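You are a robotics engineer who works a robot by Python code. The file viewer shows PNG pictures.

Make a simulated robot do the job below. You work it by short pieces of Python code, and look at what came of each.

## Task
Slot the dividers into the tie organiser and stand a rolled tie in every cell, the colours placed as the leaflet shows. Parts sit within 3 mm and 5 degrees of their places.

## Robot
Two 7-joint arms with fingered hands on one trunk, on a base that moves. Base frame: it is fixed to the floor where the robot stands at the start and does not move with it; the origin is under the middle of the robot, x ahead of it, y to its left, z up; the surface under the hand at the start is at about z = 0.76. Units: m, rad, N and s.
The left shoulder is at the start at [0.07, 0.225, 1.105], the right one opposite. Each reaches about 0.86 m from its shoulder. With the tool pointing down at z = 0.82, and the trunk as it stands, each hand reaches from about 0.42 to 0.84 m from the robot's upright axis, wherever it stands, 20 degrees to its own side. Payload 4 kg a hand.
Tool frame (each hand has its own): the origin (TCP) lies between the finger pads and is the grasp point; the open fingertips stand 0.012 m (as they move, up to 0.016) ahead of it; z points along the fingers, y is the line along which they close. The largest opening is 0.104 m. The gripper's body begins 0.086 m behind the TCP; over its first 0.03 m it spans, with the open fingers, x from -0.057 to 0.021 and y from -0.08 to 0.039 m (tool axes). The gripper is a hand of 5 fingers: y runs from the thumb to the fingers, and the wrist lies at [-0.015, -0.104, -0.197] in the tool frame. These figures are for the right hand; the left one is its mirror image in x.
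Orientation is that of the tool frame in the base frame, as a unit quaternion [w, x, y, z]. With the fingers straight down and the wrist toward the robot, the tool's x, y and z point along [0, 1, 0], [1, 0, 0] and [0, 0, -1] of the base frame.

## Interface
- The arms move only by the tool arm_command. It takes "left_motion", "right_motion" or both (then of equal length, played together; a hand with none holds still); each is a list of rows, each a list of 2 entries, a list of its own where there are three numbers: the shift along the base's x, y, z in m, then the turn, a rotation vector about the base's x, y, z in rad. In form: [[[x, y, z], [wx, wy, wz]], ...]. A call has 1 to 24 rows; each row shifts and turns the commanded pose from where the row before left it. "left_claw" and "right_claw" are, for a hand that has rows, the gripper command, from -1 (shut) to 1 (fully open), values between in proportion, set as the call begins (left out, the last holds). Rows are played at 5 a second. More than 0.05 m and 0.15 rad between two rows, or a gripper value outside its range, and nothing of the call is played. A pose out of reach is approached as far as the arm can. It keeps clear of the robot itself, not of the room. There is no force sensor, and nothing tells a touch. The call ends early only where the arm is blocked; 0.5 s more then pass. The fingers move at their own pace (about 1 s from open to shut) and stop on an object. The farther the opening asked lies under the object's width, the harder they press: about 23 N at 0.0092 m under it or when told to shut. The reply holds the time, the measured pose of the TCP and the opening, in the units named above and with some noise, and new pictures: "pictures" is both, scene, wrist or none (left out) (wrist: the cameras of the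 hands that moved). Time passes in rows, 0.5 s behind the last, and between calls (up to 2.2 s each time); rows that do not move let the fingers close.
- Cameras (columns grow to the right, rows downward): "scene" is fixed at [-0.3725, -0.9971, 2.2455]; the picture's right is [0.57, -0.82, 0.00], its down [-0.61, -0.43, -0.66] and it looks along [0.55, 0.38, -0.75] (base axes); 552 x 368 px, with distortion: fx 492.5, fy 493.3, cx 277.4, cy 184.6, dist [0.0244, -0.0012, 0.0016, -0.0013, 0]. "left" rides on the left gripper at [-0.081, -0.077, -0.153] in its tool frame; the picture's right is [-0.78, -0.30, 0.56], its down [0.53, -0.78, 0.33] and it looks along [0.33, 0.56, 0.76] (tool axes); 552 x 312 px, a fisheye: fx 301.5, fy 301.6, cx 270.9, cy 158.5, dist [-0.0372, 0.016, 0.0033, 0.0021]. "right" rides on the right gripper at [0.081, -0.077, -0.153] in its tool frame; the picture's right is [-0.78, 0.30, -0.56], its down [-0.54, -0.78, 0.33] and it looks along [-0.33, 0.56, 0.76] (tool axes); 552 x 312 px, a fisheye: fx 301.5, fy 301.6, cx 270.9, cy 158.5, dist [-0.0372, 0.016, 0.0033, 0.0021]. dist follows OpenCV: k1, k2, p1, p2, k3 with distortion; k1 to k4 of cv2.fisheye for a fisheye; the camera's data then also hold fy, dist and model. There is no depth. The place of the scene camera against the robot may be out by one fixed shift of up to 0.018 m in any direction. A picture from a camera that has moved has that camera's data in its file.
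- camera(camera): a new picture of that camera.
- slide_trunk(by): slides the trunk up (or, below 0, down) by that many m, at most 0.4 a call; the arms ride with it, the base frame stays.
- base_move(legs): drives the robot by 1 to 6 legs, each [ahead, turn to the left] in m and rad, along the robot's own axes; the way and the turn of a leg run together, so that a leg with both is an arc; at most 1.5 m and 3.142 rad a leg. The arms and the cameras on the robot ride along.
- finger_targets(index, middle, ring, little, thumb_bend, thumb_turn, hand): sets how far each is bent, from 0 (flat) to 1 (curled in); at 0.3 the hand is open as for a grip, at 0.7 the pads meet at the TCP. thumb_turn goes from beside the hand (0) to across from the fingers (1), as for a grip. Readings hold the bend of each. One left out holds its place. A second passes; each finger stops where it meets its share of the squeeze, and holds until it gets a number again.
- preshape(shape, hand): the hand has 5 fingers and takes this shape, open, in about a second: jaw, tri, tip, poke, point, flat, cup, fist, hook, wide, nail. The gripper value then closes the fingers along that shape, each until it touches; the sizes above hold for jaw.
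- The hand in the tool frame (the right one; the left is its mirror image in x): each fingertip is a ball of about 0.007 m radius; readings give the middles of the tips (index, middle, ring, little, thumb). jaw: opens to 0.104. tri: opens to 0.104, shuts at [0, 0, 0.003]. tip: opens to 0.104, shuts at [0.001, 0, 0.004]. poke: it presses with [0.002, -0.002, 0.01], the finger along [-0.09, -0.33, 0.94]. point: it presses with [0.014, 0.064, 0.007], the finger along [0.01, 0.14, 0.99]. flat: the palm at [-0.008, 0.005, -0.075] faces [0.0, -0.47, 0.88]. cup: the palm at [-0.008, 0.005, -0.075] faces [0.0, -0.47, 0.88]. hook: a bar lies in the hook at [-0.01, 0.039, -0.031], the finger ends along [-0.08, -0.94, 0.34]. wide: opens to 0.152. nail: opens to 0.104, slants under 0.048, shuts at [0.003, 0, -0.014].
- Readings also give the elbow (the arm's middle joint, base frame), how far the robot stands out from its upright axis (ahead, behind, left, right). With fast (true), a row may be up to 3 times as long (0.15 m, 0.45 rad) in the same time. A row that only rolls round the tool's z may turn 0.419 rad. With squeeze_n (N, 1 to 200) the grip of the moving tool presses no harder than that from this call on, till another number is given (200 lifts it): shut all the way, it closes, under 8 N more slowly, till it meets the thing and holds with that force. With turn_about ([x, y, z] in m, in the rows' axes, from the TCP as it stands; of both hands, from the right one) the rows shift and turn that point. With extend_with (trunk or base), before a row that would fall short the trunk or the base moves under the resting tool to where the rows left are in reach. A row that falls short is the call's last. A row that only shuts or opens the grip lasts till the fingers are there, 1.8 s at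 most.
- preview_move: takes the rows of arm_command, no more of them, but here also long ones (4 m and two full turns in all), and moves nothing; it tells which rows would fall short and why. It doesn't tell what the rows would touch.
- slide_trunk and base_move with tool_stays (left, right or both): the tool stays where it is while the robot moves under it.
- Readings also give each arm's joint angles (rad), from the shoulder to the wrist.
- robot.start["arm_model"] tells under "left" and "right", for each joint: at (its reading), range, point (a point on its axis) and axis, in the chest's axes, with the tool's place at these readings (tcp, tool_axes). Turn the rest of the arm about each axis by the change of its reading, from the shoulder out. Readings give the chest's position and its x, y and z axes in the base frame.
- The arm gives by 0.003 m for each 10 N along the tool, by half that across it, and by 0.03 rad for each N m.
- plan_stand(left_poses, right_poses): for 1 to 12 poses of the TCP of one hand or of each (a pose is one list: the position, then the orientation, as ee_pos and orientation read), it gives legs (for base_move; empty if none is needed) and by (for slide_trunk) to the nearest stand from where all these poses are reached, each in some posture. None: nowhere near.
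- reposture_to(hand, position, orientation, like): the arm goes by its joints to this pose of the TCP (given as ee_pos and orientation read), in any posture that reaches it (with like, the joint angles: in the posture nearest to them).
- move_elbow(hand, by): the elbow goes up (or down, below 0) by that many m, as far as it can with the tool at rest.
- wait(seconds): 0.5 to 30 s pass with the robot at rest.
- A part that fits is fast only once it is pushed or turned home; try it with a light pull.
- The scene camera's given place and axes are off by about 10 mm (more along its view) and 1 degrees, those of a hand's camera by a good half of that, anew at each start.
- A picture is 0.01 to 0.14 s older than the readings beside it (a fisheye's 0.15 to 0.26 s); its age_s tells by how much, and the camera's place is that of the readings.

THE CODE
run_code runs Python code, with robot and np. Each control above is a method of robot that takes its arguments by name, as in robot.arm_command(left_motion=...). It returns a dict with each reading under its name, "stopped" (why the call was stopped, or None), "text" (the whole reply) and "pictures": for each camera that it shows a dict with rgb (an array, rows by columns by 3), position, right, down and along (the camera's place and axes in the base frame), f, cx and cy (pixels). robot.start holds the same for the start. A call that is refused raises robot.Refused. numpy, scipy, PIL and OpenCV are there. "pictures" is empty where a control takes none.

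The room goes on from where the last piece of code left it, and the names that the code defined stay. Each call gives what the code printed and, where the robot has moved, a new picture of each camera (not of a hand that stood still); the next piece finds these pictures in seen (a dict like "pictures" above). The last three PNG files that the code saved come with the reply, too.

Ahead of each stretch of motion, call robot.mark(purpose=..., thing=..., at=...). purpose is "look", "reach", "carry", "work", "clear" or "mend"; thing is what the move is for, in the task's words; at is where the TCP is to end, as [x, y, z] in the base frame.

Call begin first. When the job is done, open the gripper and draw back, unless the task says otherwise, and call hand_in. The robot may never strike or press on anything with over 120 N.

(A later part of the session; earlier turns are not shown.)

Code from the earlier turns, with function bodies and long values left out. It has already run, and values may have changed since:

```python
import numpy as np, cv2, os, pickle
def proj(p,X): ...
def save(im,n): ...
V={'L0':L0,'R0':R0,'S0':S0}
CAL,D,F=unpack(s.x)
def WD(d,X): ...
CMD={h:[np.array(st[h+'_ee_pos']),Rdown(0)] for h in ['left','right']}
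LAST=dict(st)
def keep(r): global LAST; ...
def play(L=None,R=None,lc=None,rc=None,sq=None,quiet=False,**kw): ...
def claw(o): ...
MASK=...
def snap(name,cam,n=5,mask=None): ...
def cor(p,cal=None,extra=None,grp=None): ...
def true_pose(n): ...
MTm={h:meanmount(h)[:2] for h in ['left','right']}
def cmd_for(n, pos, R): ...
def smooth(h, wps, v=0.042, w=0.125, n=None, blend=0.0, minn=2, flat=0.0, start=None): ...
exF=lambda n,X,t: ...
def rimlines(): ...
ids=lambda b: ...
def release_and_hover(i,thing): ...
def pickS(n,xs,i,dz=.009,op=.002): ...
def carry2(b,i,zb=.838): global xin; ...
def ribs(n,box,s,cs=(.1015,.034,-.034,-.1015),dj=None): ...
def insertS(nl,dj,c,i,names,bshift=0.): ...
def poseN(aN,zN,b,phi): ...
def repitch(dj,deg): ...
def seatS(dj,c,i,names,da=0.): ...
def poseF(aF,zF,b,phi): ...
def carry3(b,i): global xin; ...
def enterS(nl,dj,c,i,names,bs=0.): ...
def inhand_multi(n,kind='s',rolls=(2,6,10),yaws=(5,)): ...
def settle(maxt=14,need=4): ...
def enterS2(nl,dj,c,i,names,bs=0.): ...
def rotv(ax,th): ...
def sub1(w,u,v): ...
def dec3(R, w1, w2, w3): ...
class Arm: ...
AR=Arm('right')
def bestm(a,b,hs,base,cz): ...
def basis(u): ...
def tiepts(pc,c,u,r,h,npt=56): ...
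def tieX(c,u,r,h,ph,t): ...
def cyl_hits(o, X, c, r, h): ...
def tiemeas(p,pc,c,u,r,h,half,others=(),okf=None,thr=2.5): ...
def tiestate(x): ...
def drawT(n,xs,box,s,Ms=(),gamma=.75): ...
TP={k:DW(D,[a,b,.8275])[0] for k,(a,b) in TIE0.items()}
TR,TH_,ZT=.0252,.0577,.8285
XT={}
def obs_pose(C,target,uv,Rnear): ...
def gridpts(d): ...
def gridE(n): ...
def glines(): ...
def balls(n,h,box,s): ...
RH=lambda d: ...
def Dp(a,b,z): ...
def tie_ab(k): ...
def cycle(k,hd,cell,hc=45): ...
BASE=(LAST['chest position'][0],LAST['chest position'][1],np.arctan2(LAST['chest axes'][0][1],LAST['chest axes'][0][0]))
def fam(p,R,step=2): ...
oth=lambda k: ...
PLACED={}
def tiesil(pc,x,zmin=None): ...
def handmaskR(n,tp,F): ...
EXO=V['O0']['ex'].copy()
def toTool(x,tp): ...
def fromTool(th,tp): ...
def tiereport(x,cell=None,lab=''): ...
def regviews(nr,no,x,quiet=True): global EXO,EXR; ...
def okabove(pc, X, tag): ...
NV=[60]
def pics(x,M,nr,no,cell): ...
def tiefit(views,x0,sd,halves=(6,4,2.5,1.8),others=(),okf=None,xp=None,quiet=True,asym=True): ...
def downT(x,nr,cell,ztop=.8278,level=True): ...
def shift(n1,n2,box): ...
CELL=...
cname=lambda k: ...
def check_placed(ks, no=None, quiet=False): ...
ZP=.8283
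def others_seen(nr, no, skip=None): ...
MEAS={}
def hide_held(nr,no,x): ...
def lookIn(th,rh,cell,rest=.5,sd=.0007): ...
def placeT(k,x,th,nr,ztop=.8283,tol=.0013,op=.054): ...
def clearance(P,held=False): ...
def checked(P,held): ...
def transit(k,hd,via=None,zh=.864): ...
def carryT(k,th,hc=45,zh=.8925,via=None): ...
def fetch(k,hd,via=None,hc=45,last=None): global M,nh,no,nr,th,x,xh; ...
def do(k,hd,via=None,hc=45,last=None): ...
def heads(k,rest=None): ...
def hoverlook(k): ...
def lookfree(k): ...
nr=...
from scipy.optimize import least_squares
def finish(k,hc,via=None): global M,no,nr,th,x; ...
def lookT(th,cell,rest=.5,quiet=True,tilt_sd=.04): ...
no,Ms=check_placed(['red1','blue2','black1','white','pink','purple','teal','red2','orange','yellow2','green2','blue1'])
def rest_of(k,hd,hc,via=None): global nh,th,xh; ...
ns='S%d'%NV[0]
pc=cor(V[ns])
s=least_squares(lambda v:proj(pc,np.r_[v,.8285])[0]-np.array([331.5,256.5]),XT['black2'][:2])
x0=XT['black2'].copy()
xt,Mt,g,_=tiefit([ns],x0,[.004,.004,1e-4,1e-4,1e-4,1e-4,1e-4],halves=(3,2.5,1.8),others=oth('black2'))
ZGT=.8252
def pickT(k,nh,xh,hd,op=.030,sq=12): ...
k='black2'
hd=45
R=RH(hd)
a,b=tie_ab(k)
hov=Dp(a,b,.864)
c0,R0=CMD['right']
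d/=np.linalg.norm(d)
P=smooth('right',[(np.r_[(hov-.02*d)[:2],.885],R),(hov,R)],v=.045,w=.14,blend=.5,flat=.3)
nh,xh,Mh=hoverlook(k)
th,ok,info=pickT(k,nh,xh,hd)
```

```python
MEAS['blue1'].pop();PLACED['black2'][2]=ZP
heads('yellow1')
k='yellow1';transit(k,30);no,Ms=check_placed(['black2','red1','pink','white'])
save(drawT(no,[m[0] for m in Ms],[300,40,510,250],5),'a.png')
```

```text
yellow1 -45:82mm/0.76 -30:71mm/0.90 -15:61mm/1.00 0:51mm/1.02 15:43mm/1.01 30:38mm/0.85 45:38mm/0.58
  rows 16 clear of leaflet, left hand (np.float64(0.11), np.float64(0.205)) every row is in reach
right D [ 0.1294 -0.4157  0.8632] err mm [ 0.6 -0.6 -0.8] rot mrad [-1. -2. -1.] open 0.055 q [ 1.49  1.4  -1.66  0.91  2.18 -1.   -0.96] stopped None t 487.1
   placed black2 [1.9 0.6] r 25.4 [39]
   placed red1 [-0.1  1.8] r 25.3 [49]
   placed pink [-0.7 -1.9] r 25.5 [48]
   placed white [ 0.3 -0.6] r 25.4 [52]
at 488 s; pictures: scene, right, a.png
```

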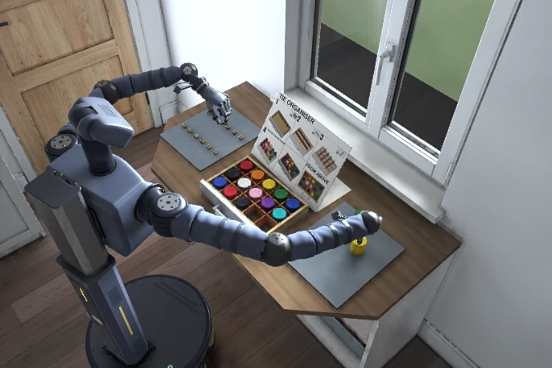

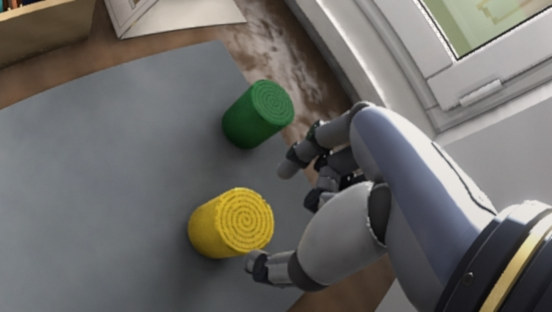

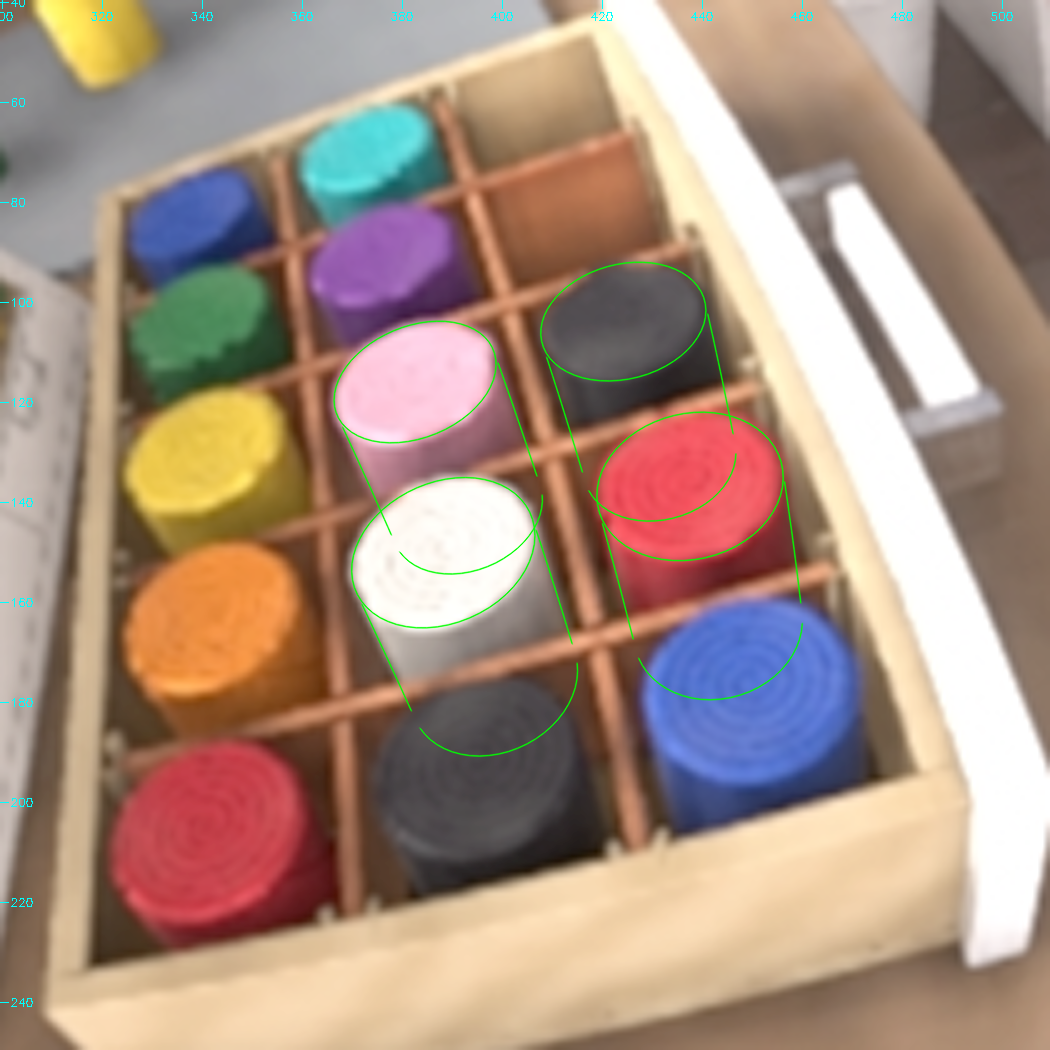

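```python
ZGT=.8258
def pickT(k,nh,xh,hd,op=.030,sq=12):
    want=np.r_[xh[:2],ZGT];pg,Rg=cmd_for(nh,want,RH(hd));pg=want+.5*(pg-want)
    play(R=smooth('right',[(pg,Rg)],n=5),rc=claw(.064))
    NV[0]+=1;n='R%d'%NV[0];snap(n,'right',n=5,mask='Rg');V[n]['tmask']=MASK['Rg'];V[n]['ex']=np.r_[0,0,0,0,0,.0009]
    x,M,g,cv_=tiefit([n],np.r_[xh[:3],0,0,xh[5:]],[.004,.004,1e-4,1e-4,1e-4,.0002,.0003],others=oth(k),halves=(4,2.5,1.8))
    t0=toTool(x,true_pose(n))[0];print('before closing',(t0*1000).round(1),g)
    if .002<abs(t0[0])<.006 and g[0]>30:
        pg=pg+.5*Rg[:,0]*t0[0];play(R=[(pg,Rg)])
    if t0[2]>-.001: pg=pg-[0,0,min(t0[2]+.0015,.002)]
    play(R=[(pg,Rg)],rc=claw(op),sq=sq);keep(robot.wait(seconds=.5))
    F=np.array(LAST['right_fingertips'])*1000;print('tips',F[0],F[4],'sep',round(F[0][1]-F[4][1],1),LAST['right_opening'],LAST['right_bend'])
    NV[0]+=1;n='R%d'%NV[0];snap(n,'right',n=5,mask='Rg');V[n]['tmask']=MASK['Rg'];V[n]['ex']=np.r_[0,0,0,0,0,.0009]
    x,M,g,cv_=tiefit([n],np.r_[xh[:3],0,0,xh[5:]],[.004,.004,1e-4,.01,.01,.0002,.0003],others=oth(k),halves=(4,2.5,1.8))
    th=toTool(x,true_pose(n));print('in hand',(th[0]*1000).round(1),g)
    ok=55<F[0][1]-F[4][1]<67 and abs(th[0][0])<.004 and -.0055<th[0][2]<.0005
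    return th,ok,(n,x,M)
rest_of('yellow1',30,48)
```

```text
yellow1 vs map [-0.7  0.1  0. ] r,h [25.6 57.7] [80] dz 0.3
right D [ 0.1269 -0.4179  0.8254] err mm [-1.1 -2.9 -0.1] rot mrad [-6. -5. -2.] open 0.0635 q [ 1.38  1.37 -1.66  0.88  2.28 -0.92 -1.04] stopped None t 489.1
before closing [ 1.3 -0.3 -3.1] [56]
right D [ 0.1275 -0.4181  0.8252] err mm [-0.6 -3.3 -0.3] rot mrad [-6. -5. -2.] open 0.0437 q [ 1.38  1.37 -1.66  0.88  2.28 -0.92 -1.04] stopped None t 491.1
tips [ 0.2 27.5  4.2] [ -1.5 -31.    3. ] sep 58.5 0.0436 [0.53, 1.0, 1.0, 1.0, 0.54, 1.0]
in hand [ 1.5 -1.1 -3. ] [52]
  rows 15 clear of leaflet, left hand (np.float64(0.132), np.float64(0.248)) every row is in reach
right D [-0.0667 -0.0701  0.8917] err mm [-0.2 -2.1 -0.8] rot mrad [ 1.  2. -1.] open 0.0436 q [ 1.4   1.58 -1.47  2.36  1.38 -0.89  0.24] stopped None t 495.1
tie top [ -2.    0.4 896.1] bottom [ -1.4   0.4 838.6] tilt 0.6
  in hand [ 2.2 -1.9 -4.7] [ 0.5 -0.3] r,h [25.5 57.6] good [54, 60] exR [ 3.5 -2.1  2.1  1.3  1.6 -1.2] exO [ 0.3 -0.6 -2.   1.   3.   0.1]
   placed pink [ -0.9  -1.5 828.7] r 25.6 [28, 46]
   placed white [ -0.1  -0.3 828.6] r 25.3 [34, 48]
   placed red2 [ -0.2   1.1 828.8] r 25.3 [42, 51]
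   placed orange [ -1.1  -1.  828.5] r 25.4 [48, 53]
   placed black1 [ -0.2   1.7 829.1] r 25.4 [34, 41]
   placed blue2 [  0.6  -0.4 828. ] r 25.5 [39, 49]
   placed red1 [ -0.1   1.5 828.3] r 25.1 [35, 49]
   placed black2 [  1.2   0.6 828.3] r 25.4 [28, 41]
[0.0002, 0.0275, 0.0042] [-0.0001, -0.0308, 0.0034]
right D [-0.0652 -0.0691  0.8261] err mm [-0.  -0.8  1.4] rot mrad [-1.  3. -4.] open 0.0436 q [ 1.25  1.54 -1.57  2.31  1.16 -0.72  0.31] stopped None t 497.4
rigid top [  1.2   1.3 828.7] bottom [  1.7   1.5 771.1] tilt 0.5
fit   top [  1.1   1.1 829.1] bottom [  1.5   1.3 771.5] tilt 0.5
  in hand [ 2.1 -2.2 -5.2] good [17, 18] exR [ 6.2  0.7  3.5  0.1  1.4 -1.2]
right D [-0.067  -0.0697  0.8241] err mm [-0.4 -0.1  0.2] rot mrad [ 2. -1. -1.] open 0.0439 q [ 1.25  1.54 -1.57  2.31  1.15 -0.71  0.3 ] stopped None t 498.4
  nudged [-1.3 -1.2  0. ] -0.8
right D [-0.0645 -0.0702  0.8227] err mm [ 1.9 -1.1 -1.2] rot mrad [ 0.  0. -1.] open 0.0506 q [ 1.25  1.54 -1.57  2.31  1.15 -0.71  0.3 ] stopped None t 499.7
tips [-0.6 33.3  3.8] [ -0.4 -32.1   2.3] sep 65.4
rigid top [ -1.3  -0.7 830.4] bottom [ -1.1  -1.1 772.8] tilt 0.5
fit   top [  0.9   0.8 829. ] bottom [  1.2   0.4 771.4] tilt 0.5
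  in hand [ 1.5  0.7 -3.3] good [20, 24] exR [-4.3  4.3  0.7 -1.6  0.4  1.7]
released False
at 500 s; pictures: scene, right, b.png, c.png, a.png
```

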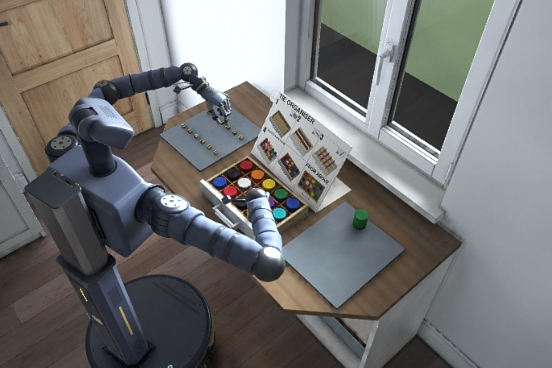

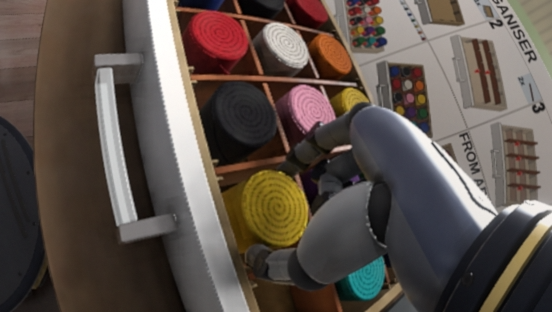

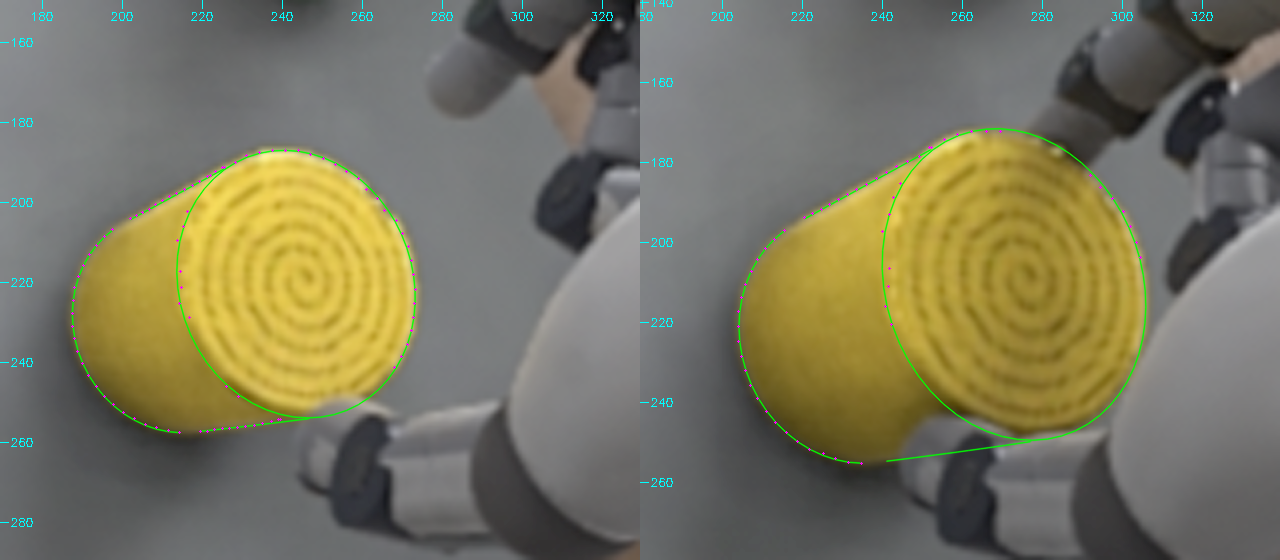

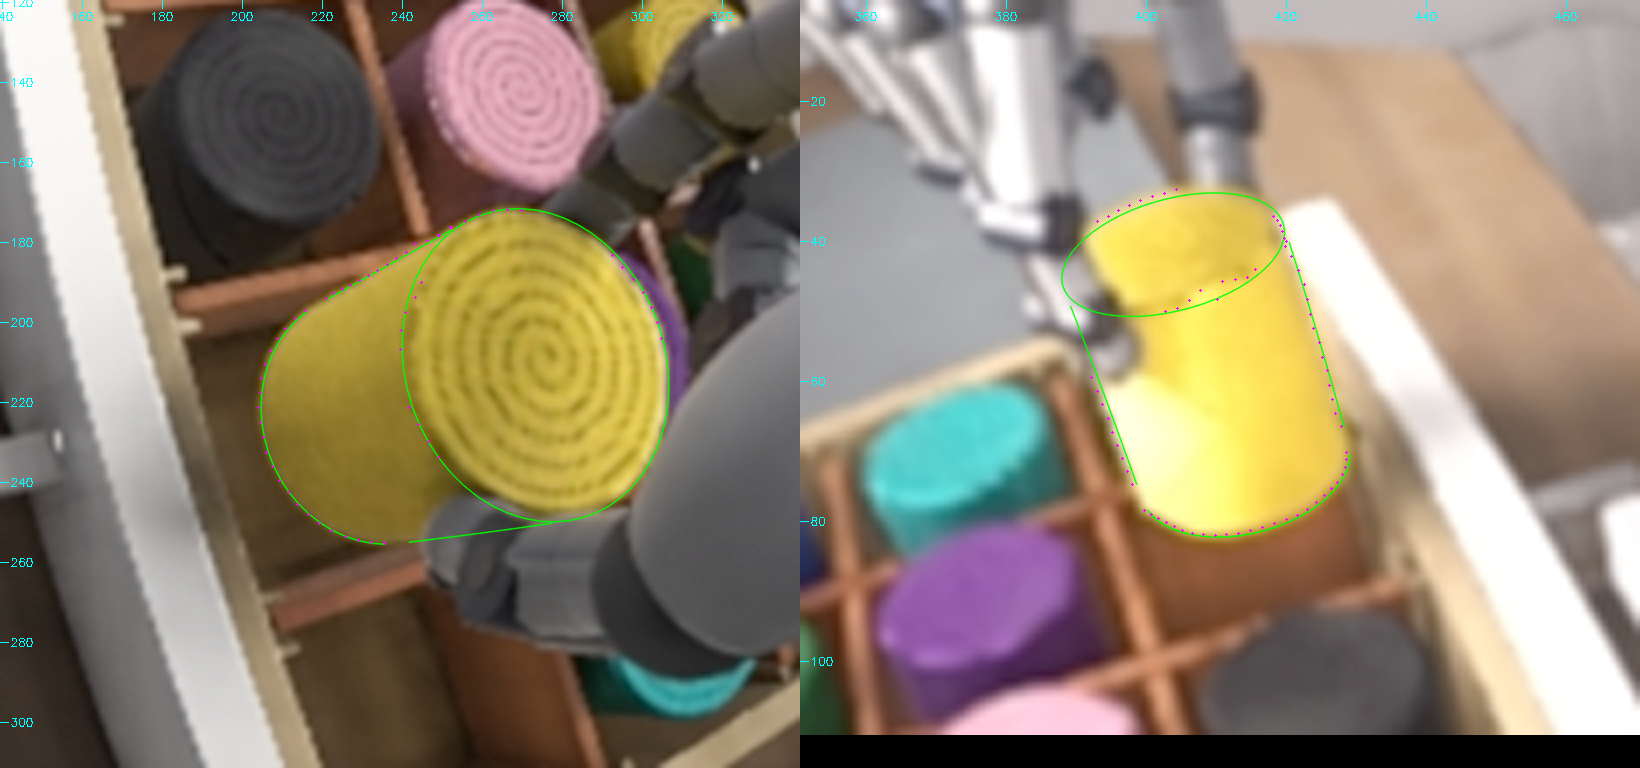

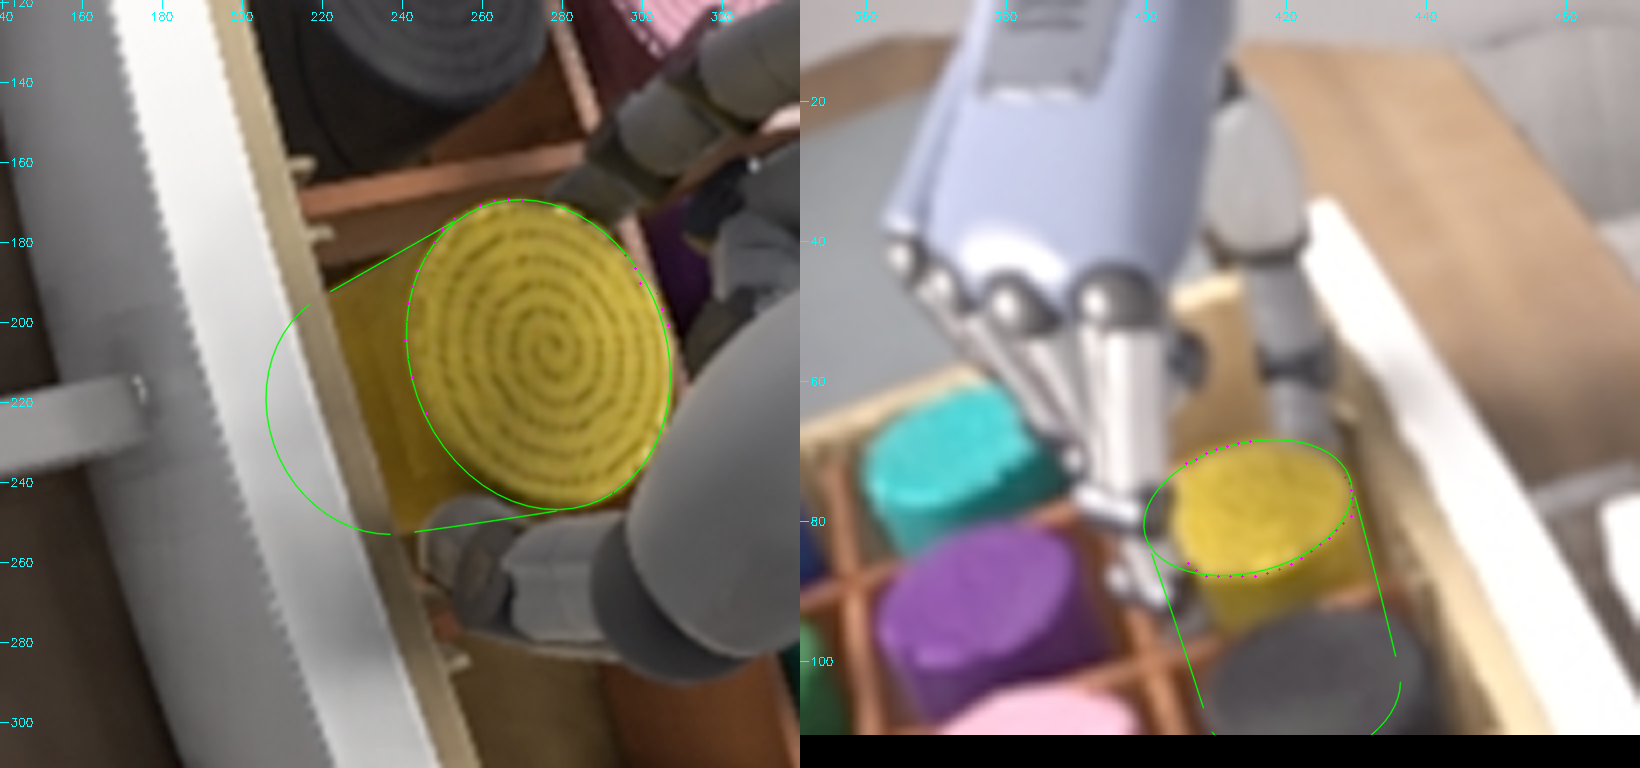

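```python
PLACED['yellow1'][2]=ZP
heads('green1')
k='green1';transit(k,0,via=(.10,-.26));no,Ms=check_placed(['yellow1','black2','purple','teal'])
save(drawT(no,[m[0] for m in Ms],[300,40,510,250],5),'a.png')
```

```text
green1 -45:12783mm/0.79 -30:12776mm/0.89 -15:12766mm/1.00 0:12757mm/0.94 15:12750mm/0.78 30:12746mm/0.52 45:12744mm/-1.00
  rows 14 clear of leaflet, left hand (np.float64(0.07), np.float64(0.263)) every row is in reach
right D [ 0.2208 -0.3456  0.8632] err mm [ 0.8 -2.1 -0.8] rot mrad [-1.  4. -2.] open 0.0549 q [ 1.38  1.19 -1.43  0.98  1.51 -0.86  0.04] stopped None t 502.9
   placed yellow1 [ 1.8 -0.1] r 25.5 [42]
   placed black2 [2.  0.7] r 25.4 [41]
   placed purple [ 1.6 -0.9] r 25.3 [53]
   placed teal [-1.7 -0. ] r 25.4 [53]
at 503 s; pictures: scene, right, a.png
```

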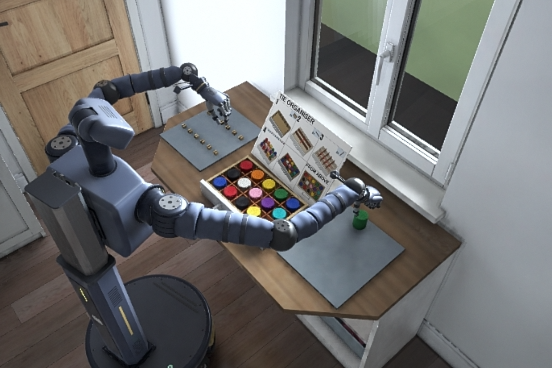

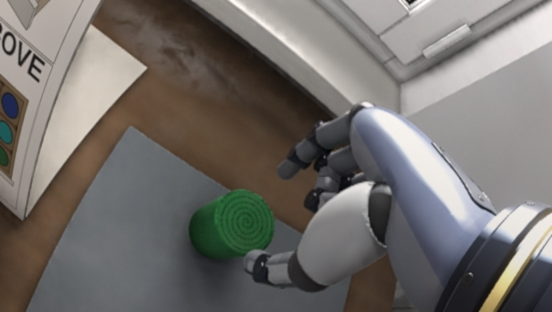

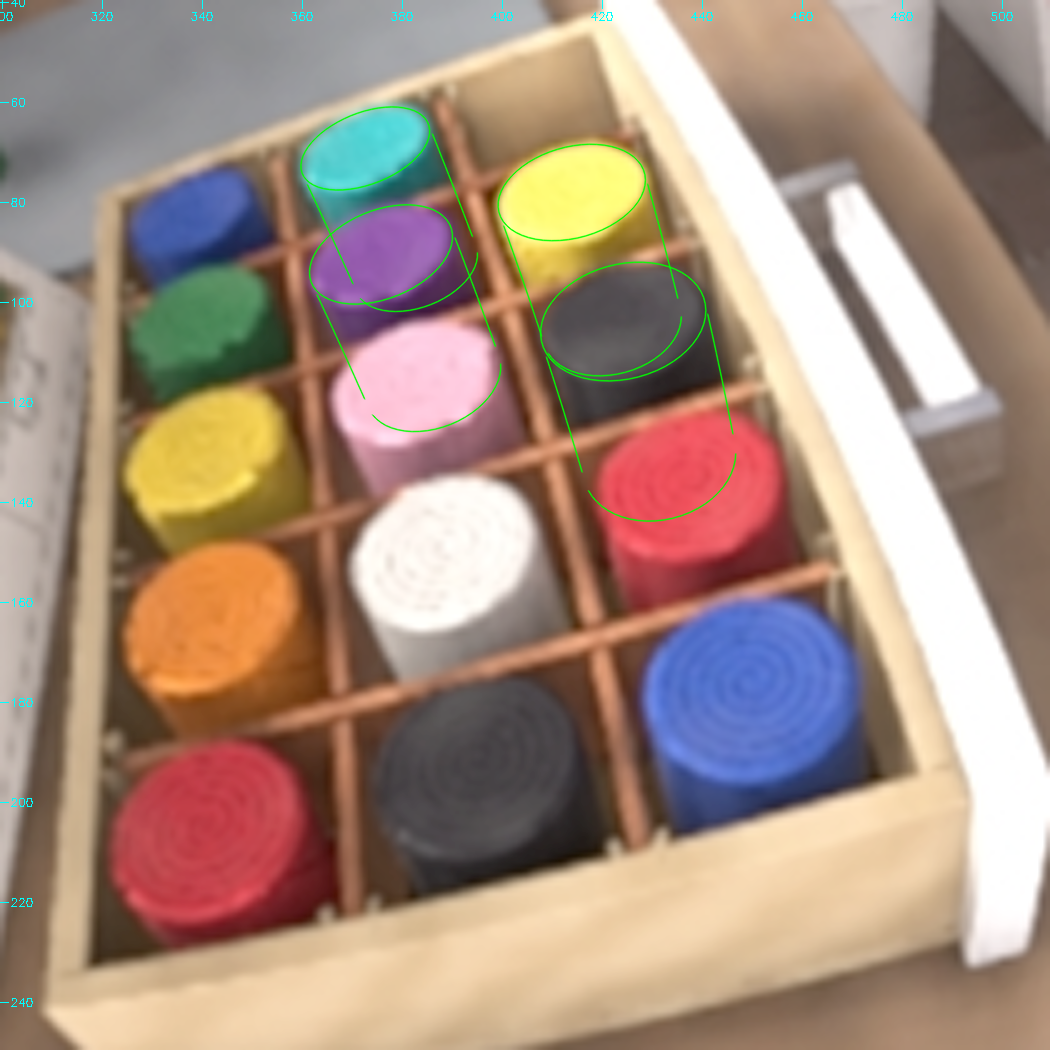

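```python
rest_of('green1',0,45)
```

```text
green1 vs map [-0.6  0.2  0. ] r,h [25.4 57.7] [81] dz -0.5
right D [ 0.219  -0.344   0.8255] err mm [ 0.9 -1.  -0.2] rot mrad [-3.  5. -1.] open 0.0626 q [ 1.3   1.18 -1.43  0.97  1.52 -0.78  0.04] stopped None t 504.7
before closing [ 1.6 -1.3 -2.9] [52]
right D [ 0.2189 -0.3444  0.8256] err mm [ 0.7 -1.4 -0.1] rot mrad [-2.  8. -1.] open 0.0441 q [ 1.3   1.18 -1.43  0.97  1.52 -0.78  0.04] stopped None t 506.0
tips [ 0.  28.7  4.1] [  0.  -30.8   2.5] sep 59.5 0.0441 [0.53, 1.0, 1.0, 1.0, 0.53, 1.0]
in hand [ 1.4 -1.5 -2.9] [58]
  rows 14 clear of leaflet, left hand (np.float64(0.077), np.float64(0.31)) every row is in reach
right D [-0.0674 -0.1346  0.8919] err mm [-0.5  0.8 -0.6] rot mrad [ 2. -1. -5.] open 0.0439 q [ 1.35  1.77 -1.43  2.3   1.56 -0.83 -0.01] stopped None t 510.0
tie top [  1.9   2.1 895.8] bottom [  0.5   2.4 838.2] tilt 1.5
  in hand [-0.1 -0.3 -3.6] [-1.4  0.7] r,h [25.5 57.6] good [43, 58] exR [-4.3  0.8 -1.5 -0.8  1.6  0.5] exO [ 0.9 -0.5 -1.9  1.   3.1  0.2]
   placed pink [ -1.   -1.1 828.8] r 25.5 [41, 46]
   placed white [ -0.1  -0.  828.8] r 25.2 [37, 48]
   placed yellow2 [ -0.4  -0.9 828.9] r 25.4 [35, 50]
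   placed orange [ -1.1  -0.8 828.7] r 25.3 [39, 52]
   placed red1 [ -0.2   2.1 828.6] r 25.2 [33, 49]
   placed black2 [  1.    1.  828.6] r 25.5 [29, 38]
   placed yellow1 [  1.5   1.6 829.3] r 25.3 [35, 43]
[0.0, 0.0287, 0.0041] [0.0, -0.0308, 0.0025]
right D [-0.0687 -0.1366  0.8263] err mm [0.  0.8 1.4] rot mrad [-5.  3.  6.] open 0.0433 q [ 1.22  1.74 -1.57  2.28  1.33 -0.62  0.04] stopped None t 512.1
rigid top [ -1.1   0.2 830.6] bottom [ -1.3  -0.2 773. ] tilt 0.5
fit   top [ -1.    0.4 829.8] bottom [ -1.2   0.  772.2] tilt 0.5
  in hand [-0.  -0.1 -2.9] good [16, 22] exR [-3.4  0.5 -3.2 -1.1  3.   0.9]
right D [-0.0687 -0.1386  0.8246] err mm [-1.3 -0.7  1.2] rot mrad [-4.  5.  6.] open 0.0433 q [ 1.22  1.74 -1.57  2.28  1.34 -0.62  0.04] stopped None t 513.0
  nudged [ 1.1 -0.2  0. ] -1.5
right D [-0.0655 -0.1373  0.8235] err mm [ 2.1 -0.2  0.1] rot mrad [-4.  5.  6.] open 0.0523 q [ 1.22  1.74 -1.57  2.27  1.33 -0.62  0.04] stopped None t 514.3
tips [ 0.9 32.2  4. ] [  1.6 -33.4   3. ] sep 65.6
rigid top [  0.5   0.2 829.2] bottom [  0.3  -0.1 771.6] tilt 0.4
fit   top [  1.3   0.8 829.5] bottom [  1.1   0.5 771.9] tilt 0.4
  in hand [-0.2  0.7 -3.9] good [11, 14] exR [-5.   1.5 -1.4 -1.4  3.2  1.9]
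released False
at 514 s; pictures: scene, right, b.png, c.png, a.png
```

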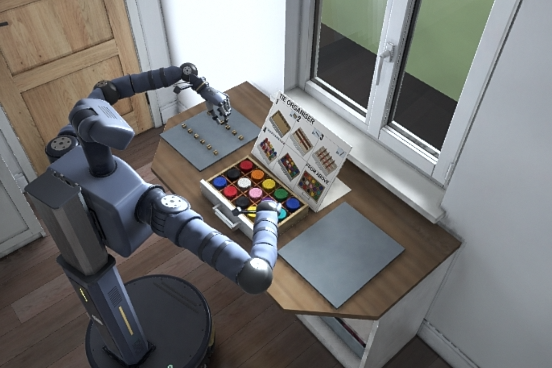

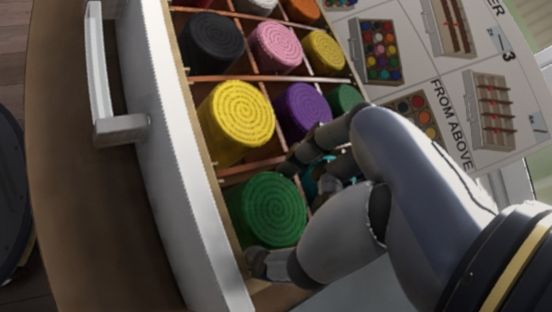

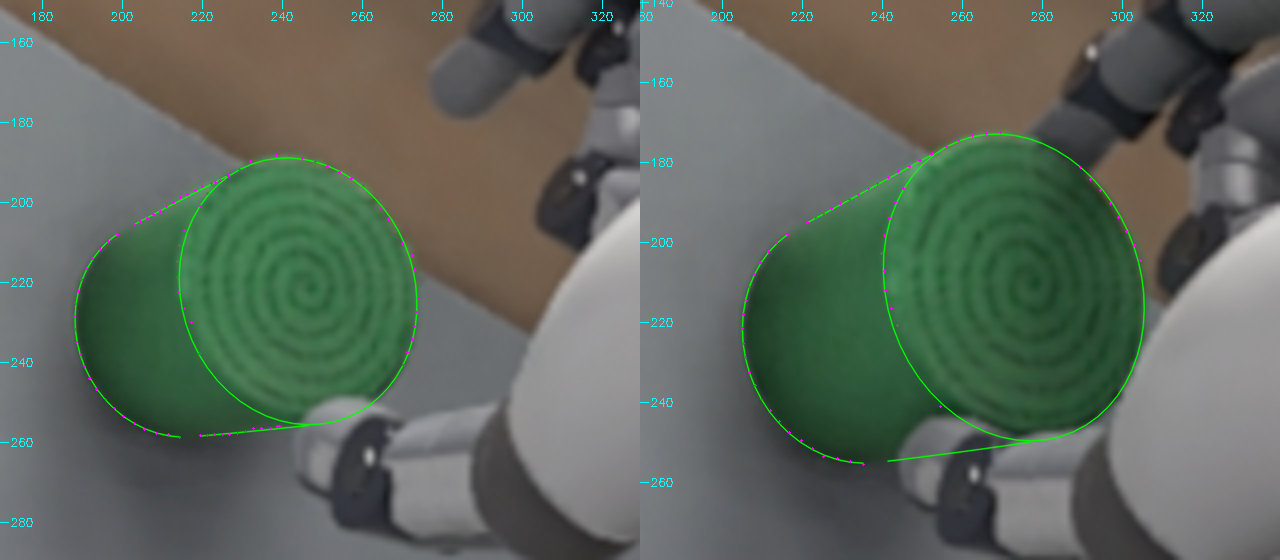

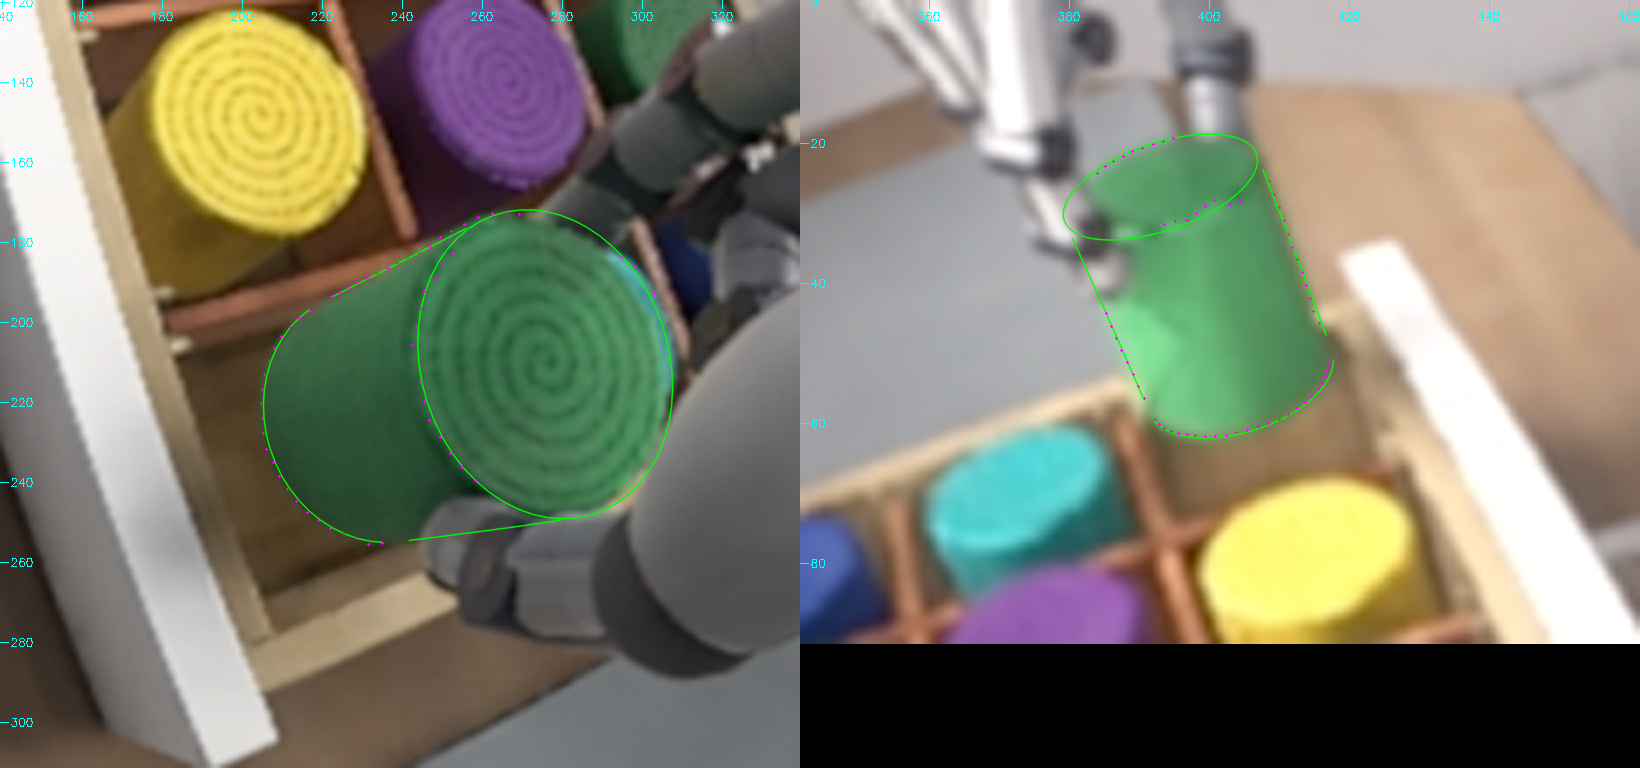

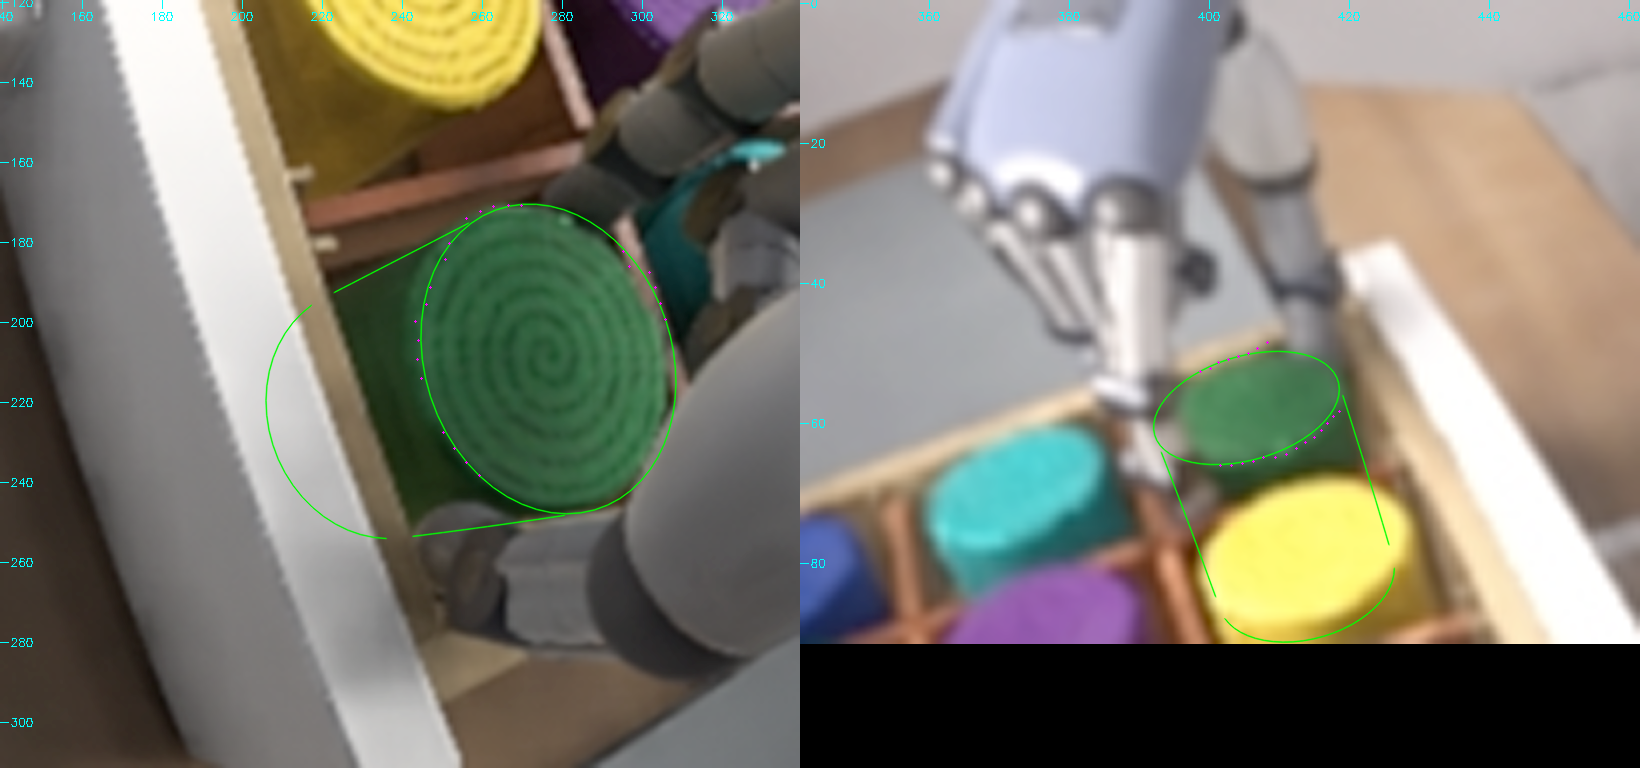

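```python
PLACED['green1'][2]=ZP
def camat(p,R,base):
    q=dict(base);Rc=R@MTm['right'][0];q['position']=p+R@MTm['right'][1];q['right'],q['down'],q['along']=Rc.T;q['ex']=None;q.pop('pivot',None);return cor(q)
pts=np.array([Dp(a+.03*c,b+.03*s,.8285) for a,b in CELL.values() for c,s in ((1,0),(0,1),(-1,0),(0,-1))]);res=[]
for hd in (15,30,45,60,75,90):
  for a in (-.06,-.02,.02,.06):
    for b in (-.28,-.24,-.2,-.16,-.12):
      for z in (.94,.98,1.02):
        p=Dp(a,b,z);pc=camat(p,RH(hd),V[nr]);uv=proj(pc,pts);ok=(uv[:,0]>5)&(uv[:,0]<546)&(uv[:,1]>5)&(uv[:,1]<306);ui=np.clip(uv.astype(int),0,[551,311]);ok&=~MASK['Rg'][ui[:,1],ui[:,0]].astype(bool)
        res.append((int(ok.sum()),hd,a,b,z))
res.sort(key=lambda r:(-r[0],r[4],r[1]))
for r_ in res[:14]: print(r_,round(AR.best(Dp(*r_[2:]),RH(r_[1]),BASE,1.107,sign=(1,-1))[0],2),clearance([(Dp(*r_[2:]),RH(r_[1]))]))
```

```text
(60, 15, -0.06, -0.12, 0.98) 0.08 (np.float64(0.249), np.float64(0.296))
(60, 30, -0.06, -0.12, 0.98) 0.15 (np.float64(0.253), np.float64(0.288))
(60, 30, -0.02, -0.12, 0.98) 0.28 (np.float64(0.218), np.float64(0.28))
(60, 45, -0.06, -0.16, 0.98) 0.3 (np.float64(0.253), np.float64(0.322))
(60, 45, -0.02, -0.16, 0.98) 0.42 (np.float64(0.217), np.float64(0.313))
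(60, 45, 0.02, -0.16, 0.98) 0.56 (np.float64(0.182), np.float64(0.308))
(60, 45, 0.06, -0.16, 0.98) 0.71 (np.float64(0.147), np.float64(0.308))
(60, 60, -0.02, -0.16, 0.98) 0.53 (np.float64(0.217), np.float64(0.308))
(60, 60, 0.06, -0.12, 0.98) 0.77 (np.float64(0.149), np.float64(0.262))
(60, 75, 0.02, -0.16, 0.98) 0.73 (np.float64(0.185), np.float64(0.3))
(60, 75, 0.06, -0.12, 0.98) 0.76 (np.float64(0.152), np.float64(0.258))
(60, 90, 0.06, -0.16, 0.98) 0.59 (np.float64(0.156), np.float64(0.297))
(60, 90, 0.06, -0.12, 0.98) 0.62 (np.float64(0.158), np.float64(0.257))
(60, 15, -0.06, -0.16, 1.02) 0.17 (np.float64(0.266), np.float64(0.338))
at 514 s; pictures: none, as the robot has not moved
```

```python
c0,R0=CMD['right'];end=Dp(-.02,-.16,.98)
P=smooth('right',[(c0+[0,0,.06],R0),(end,RH(55))],v=.045,w=.14,blend=.5,flat=.3);checked(P,False)
robot.mark(purpose='clear',thing=cname('green1'),at=end.tolist())
play(R=P);keep(robot.wait(seconds=.5))
NV[0]+=1;nr,no='R%d'%NV[0],'O%d'%NV[0]
snap(nr,'right',n=10,mask='Rg');snap(no,'left',n=10,mask='Lo');V[nr]['tmask']=MASK['Rg'];V[nr]['ex']=np.zeros(6);V[no]['ex']=EXO.copy()
regviews(nr,no,None,quiet=False);XS=[];FIN={}
for k in CELL:
    x0=np.r_[Dp(*CELL[k],ZP),0,0,.0254,TH_];out=[]
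    for vs,sz in (([nr,no],.001),([nr],1e-4),([no],1e-4)):
        x,M,g,cv_=tiefit(vs,x0,[.004,.004,sz,1e-4,1e-4,.0003,1e-5],halves=(3,2,1.8),okf=okabove);T=(WD(D,[x[:3]])[0]-np.r_[CELL[k],0])*1000;out.append((T.round(1).tolist(),g))
        if len(vs)==2: XS.append(x);FIN[k]=T
    print('%-8s'%k,'both',out[0],'| right',out[1][0][:2],'| left',out[2][0][:2],'dist %.1f'%np.hypot(*FIN[k][:2]))
uv=proj(cor(V[nr]),pts);bx=[max(int(uv[:,0].min())-30,0),max(int(uv[:,1].min())-20,0),min(int(uv[:,0].max())+30,552),min(int(uv[:,1].max())+20,312)]
save(drawT(nr,[],bx,5),'a.png');save(drawT(no,[],[300,30,510,250],5),'b.png')
```

```text
rows 5 clear of leaflet, left hand (np.float64(0.197), np.float64(0.308)) every row is in reach
right D [-0.0195 -0.1604  0.9789] err mm [ 0.4 -0.5 -1.1] rot mrad [ 2. -1. -1.] open 0.0563 q [ 1.49  1.64 -1.26  2.01  1.9  -1.17 -0.36] stopped None t 516.4
R176 ex [-3.3  1.3  2.  -1.1  2.4  0.2] sd [1.6 2.4 1.  0.4 0.3 0.5]
R176 [('BLi-BRi', 47, -0.03), ('FLi-FRi', 50, -0.13), ('BLi-FLi', 16, 0.05), ('BRi-FRi', 36, -0.11), ('BLo-FLo', 22, 0.0), ('BRo-FRo', 32, 0.03), ('PLf-PRf', 60, 0.21), ('s0+N-s0+F', 19, 0.25), ('s1+N-s1+F', 27, 0.12), ('s2+N-s2+F', 30, -0.08), ('s3+N-s3+F', 32, -0.26), ('l0+L-l0+R', 39, -0.13), ('l1+L-l1+R', 47, 0.03)]
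O176 ex [ 3.5 -0.6 -4.1 -0.6  0.9  0.8] sd [1.7 2.5 1.3 0.6 0.3 0.7]
O176 [('BLi-BRi', 31, -0.13), ('FLi-FRi', 30, 0.09), ('BLi-FLi', 30, 0.15), ('BRi-FRi', 9, -0.26), ('BLo-FLo', 25, 0.44), ('BRo-FRo', 14, 0.31), ('PLf-PRf', 41, -0.32), ('s0-N-s0-F', 26, 0.7), ('s1-N-s1-F', 14, 0.31), ('s2-N-s2-F', 8, -0.09), ('s3-N-s3-F', 6, -0.3), ('l0+L-l0+R', 31, 0.11), ('l1+L-l1+R', 30, 0.33)]
pink     both ([-0.9, -1.1, 828.8], [47, 46]) | right [-0.7, -0.7] | left [-0.5, -1.9] dist 1.5
white    both ([-0.1, -0.0, 828.7], [46, 48]) | right [0.0, 0.3] | left [0.1, -0.5] dist 0.1
purple   both ([1.1, -0.3, 828.7], [41, 51]) | right [1.0, -0.2] | left [1.5, -1.0] dist 1.1
black1   both ([0.0, 1.7, 829.3], [33, 40]) | right [2.4, 3.2] | left [-0.2, 0.8] dist 1.7
teal     both ([-1.6, 0.6, 828.5], [42, 54]) | right [-1.4, 0.6] | left [-1.7, 0.1] dist 1.7
red2     both ([-0.2, 0.8, 828.5], [49, 50]) | right [-0.4, 1.1] | left [0.1, 0.5] dist 0.8
orange   both ([-0.9, -1.0, 828.5], [53, 51]) | right [-0.9, -0.8] | left [-0.7, -1.3] dist 1.4
yellow2  both ([-0.5, -0.9, 828.9], [43, 52]) | right [0.1, -0.4] | left [-0.3, -1.7] dist 1.1
green2   both ([0.0, -0.8, 828.4], [45, 50]) | right [0.3, -0.8] | left [-0.3, -0.9] dist 0.8
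blue1    both ([1.0, 0.4, 828.4], [50, 53]) | right [1.1, 0.4] | left [0.8, 0.2] dist 1.0
blue2    both ([0.5, -0.1, 828.1], [45, 49]) | right [0.3, -0.3] | left [0.6, -0.0] dist 0.5
red1     both ([-0.0, 2.3, 828.7], [39, 50]) | right [0.2, 2.7] | left [-0.1, 1.8] dist 2.3
black2   both ([1.5, 1.3, 828.6], [29, 42]) | right [1.5, 1.5] | left [1.9, 0.8] dist 2.0
yellow1  both ([1.7, 1.2, 829.1], [43, 40]) | right [1.9, 1.7] | left [1.8, -0.2] dist 2.1
green1   both ([0.2, 1.2, 828.9], [47, 51]) | right [0.2, 1.3] | left [0.5, -0.2] dist 1.2
at 517 s; pictures: scene, right, a.png, b.png
```

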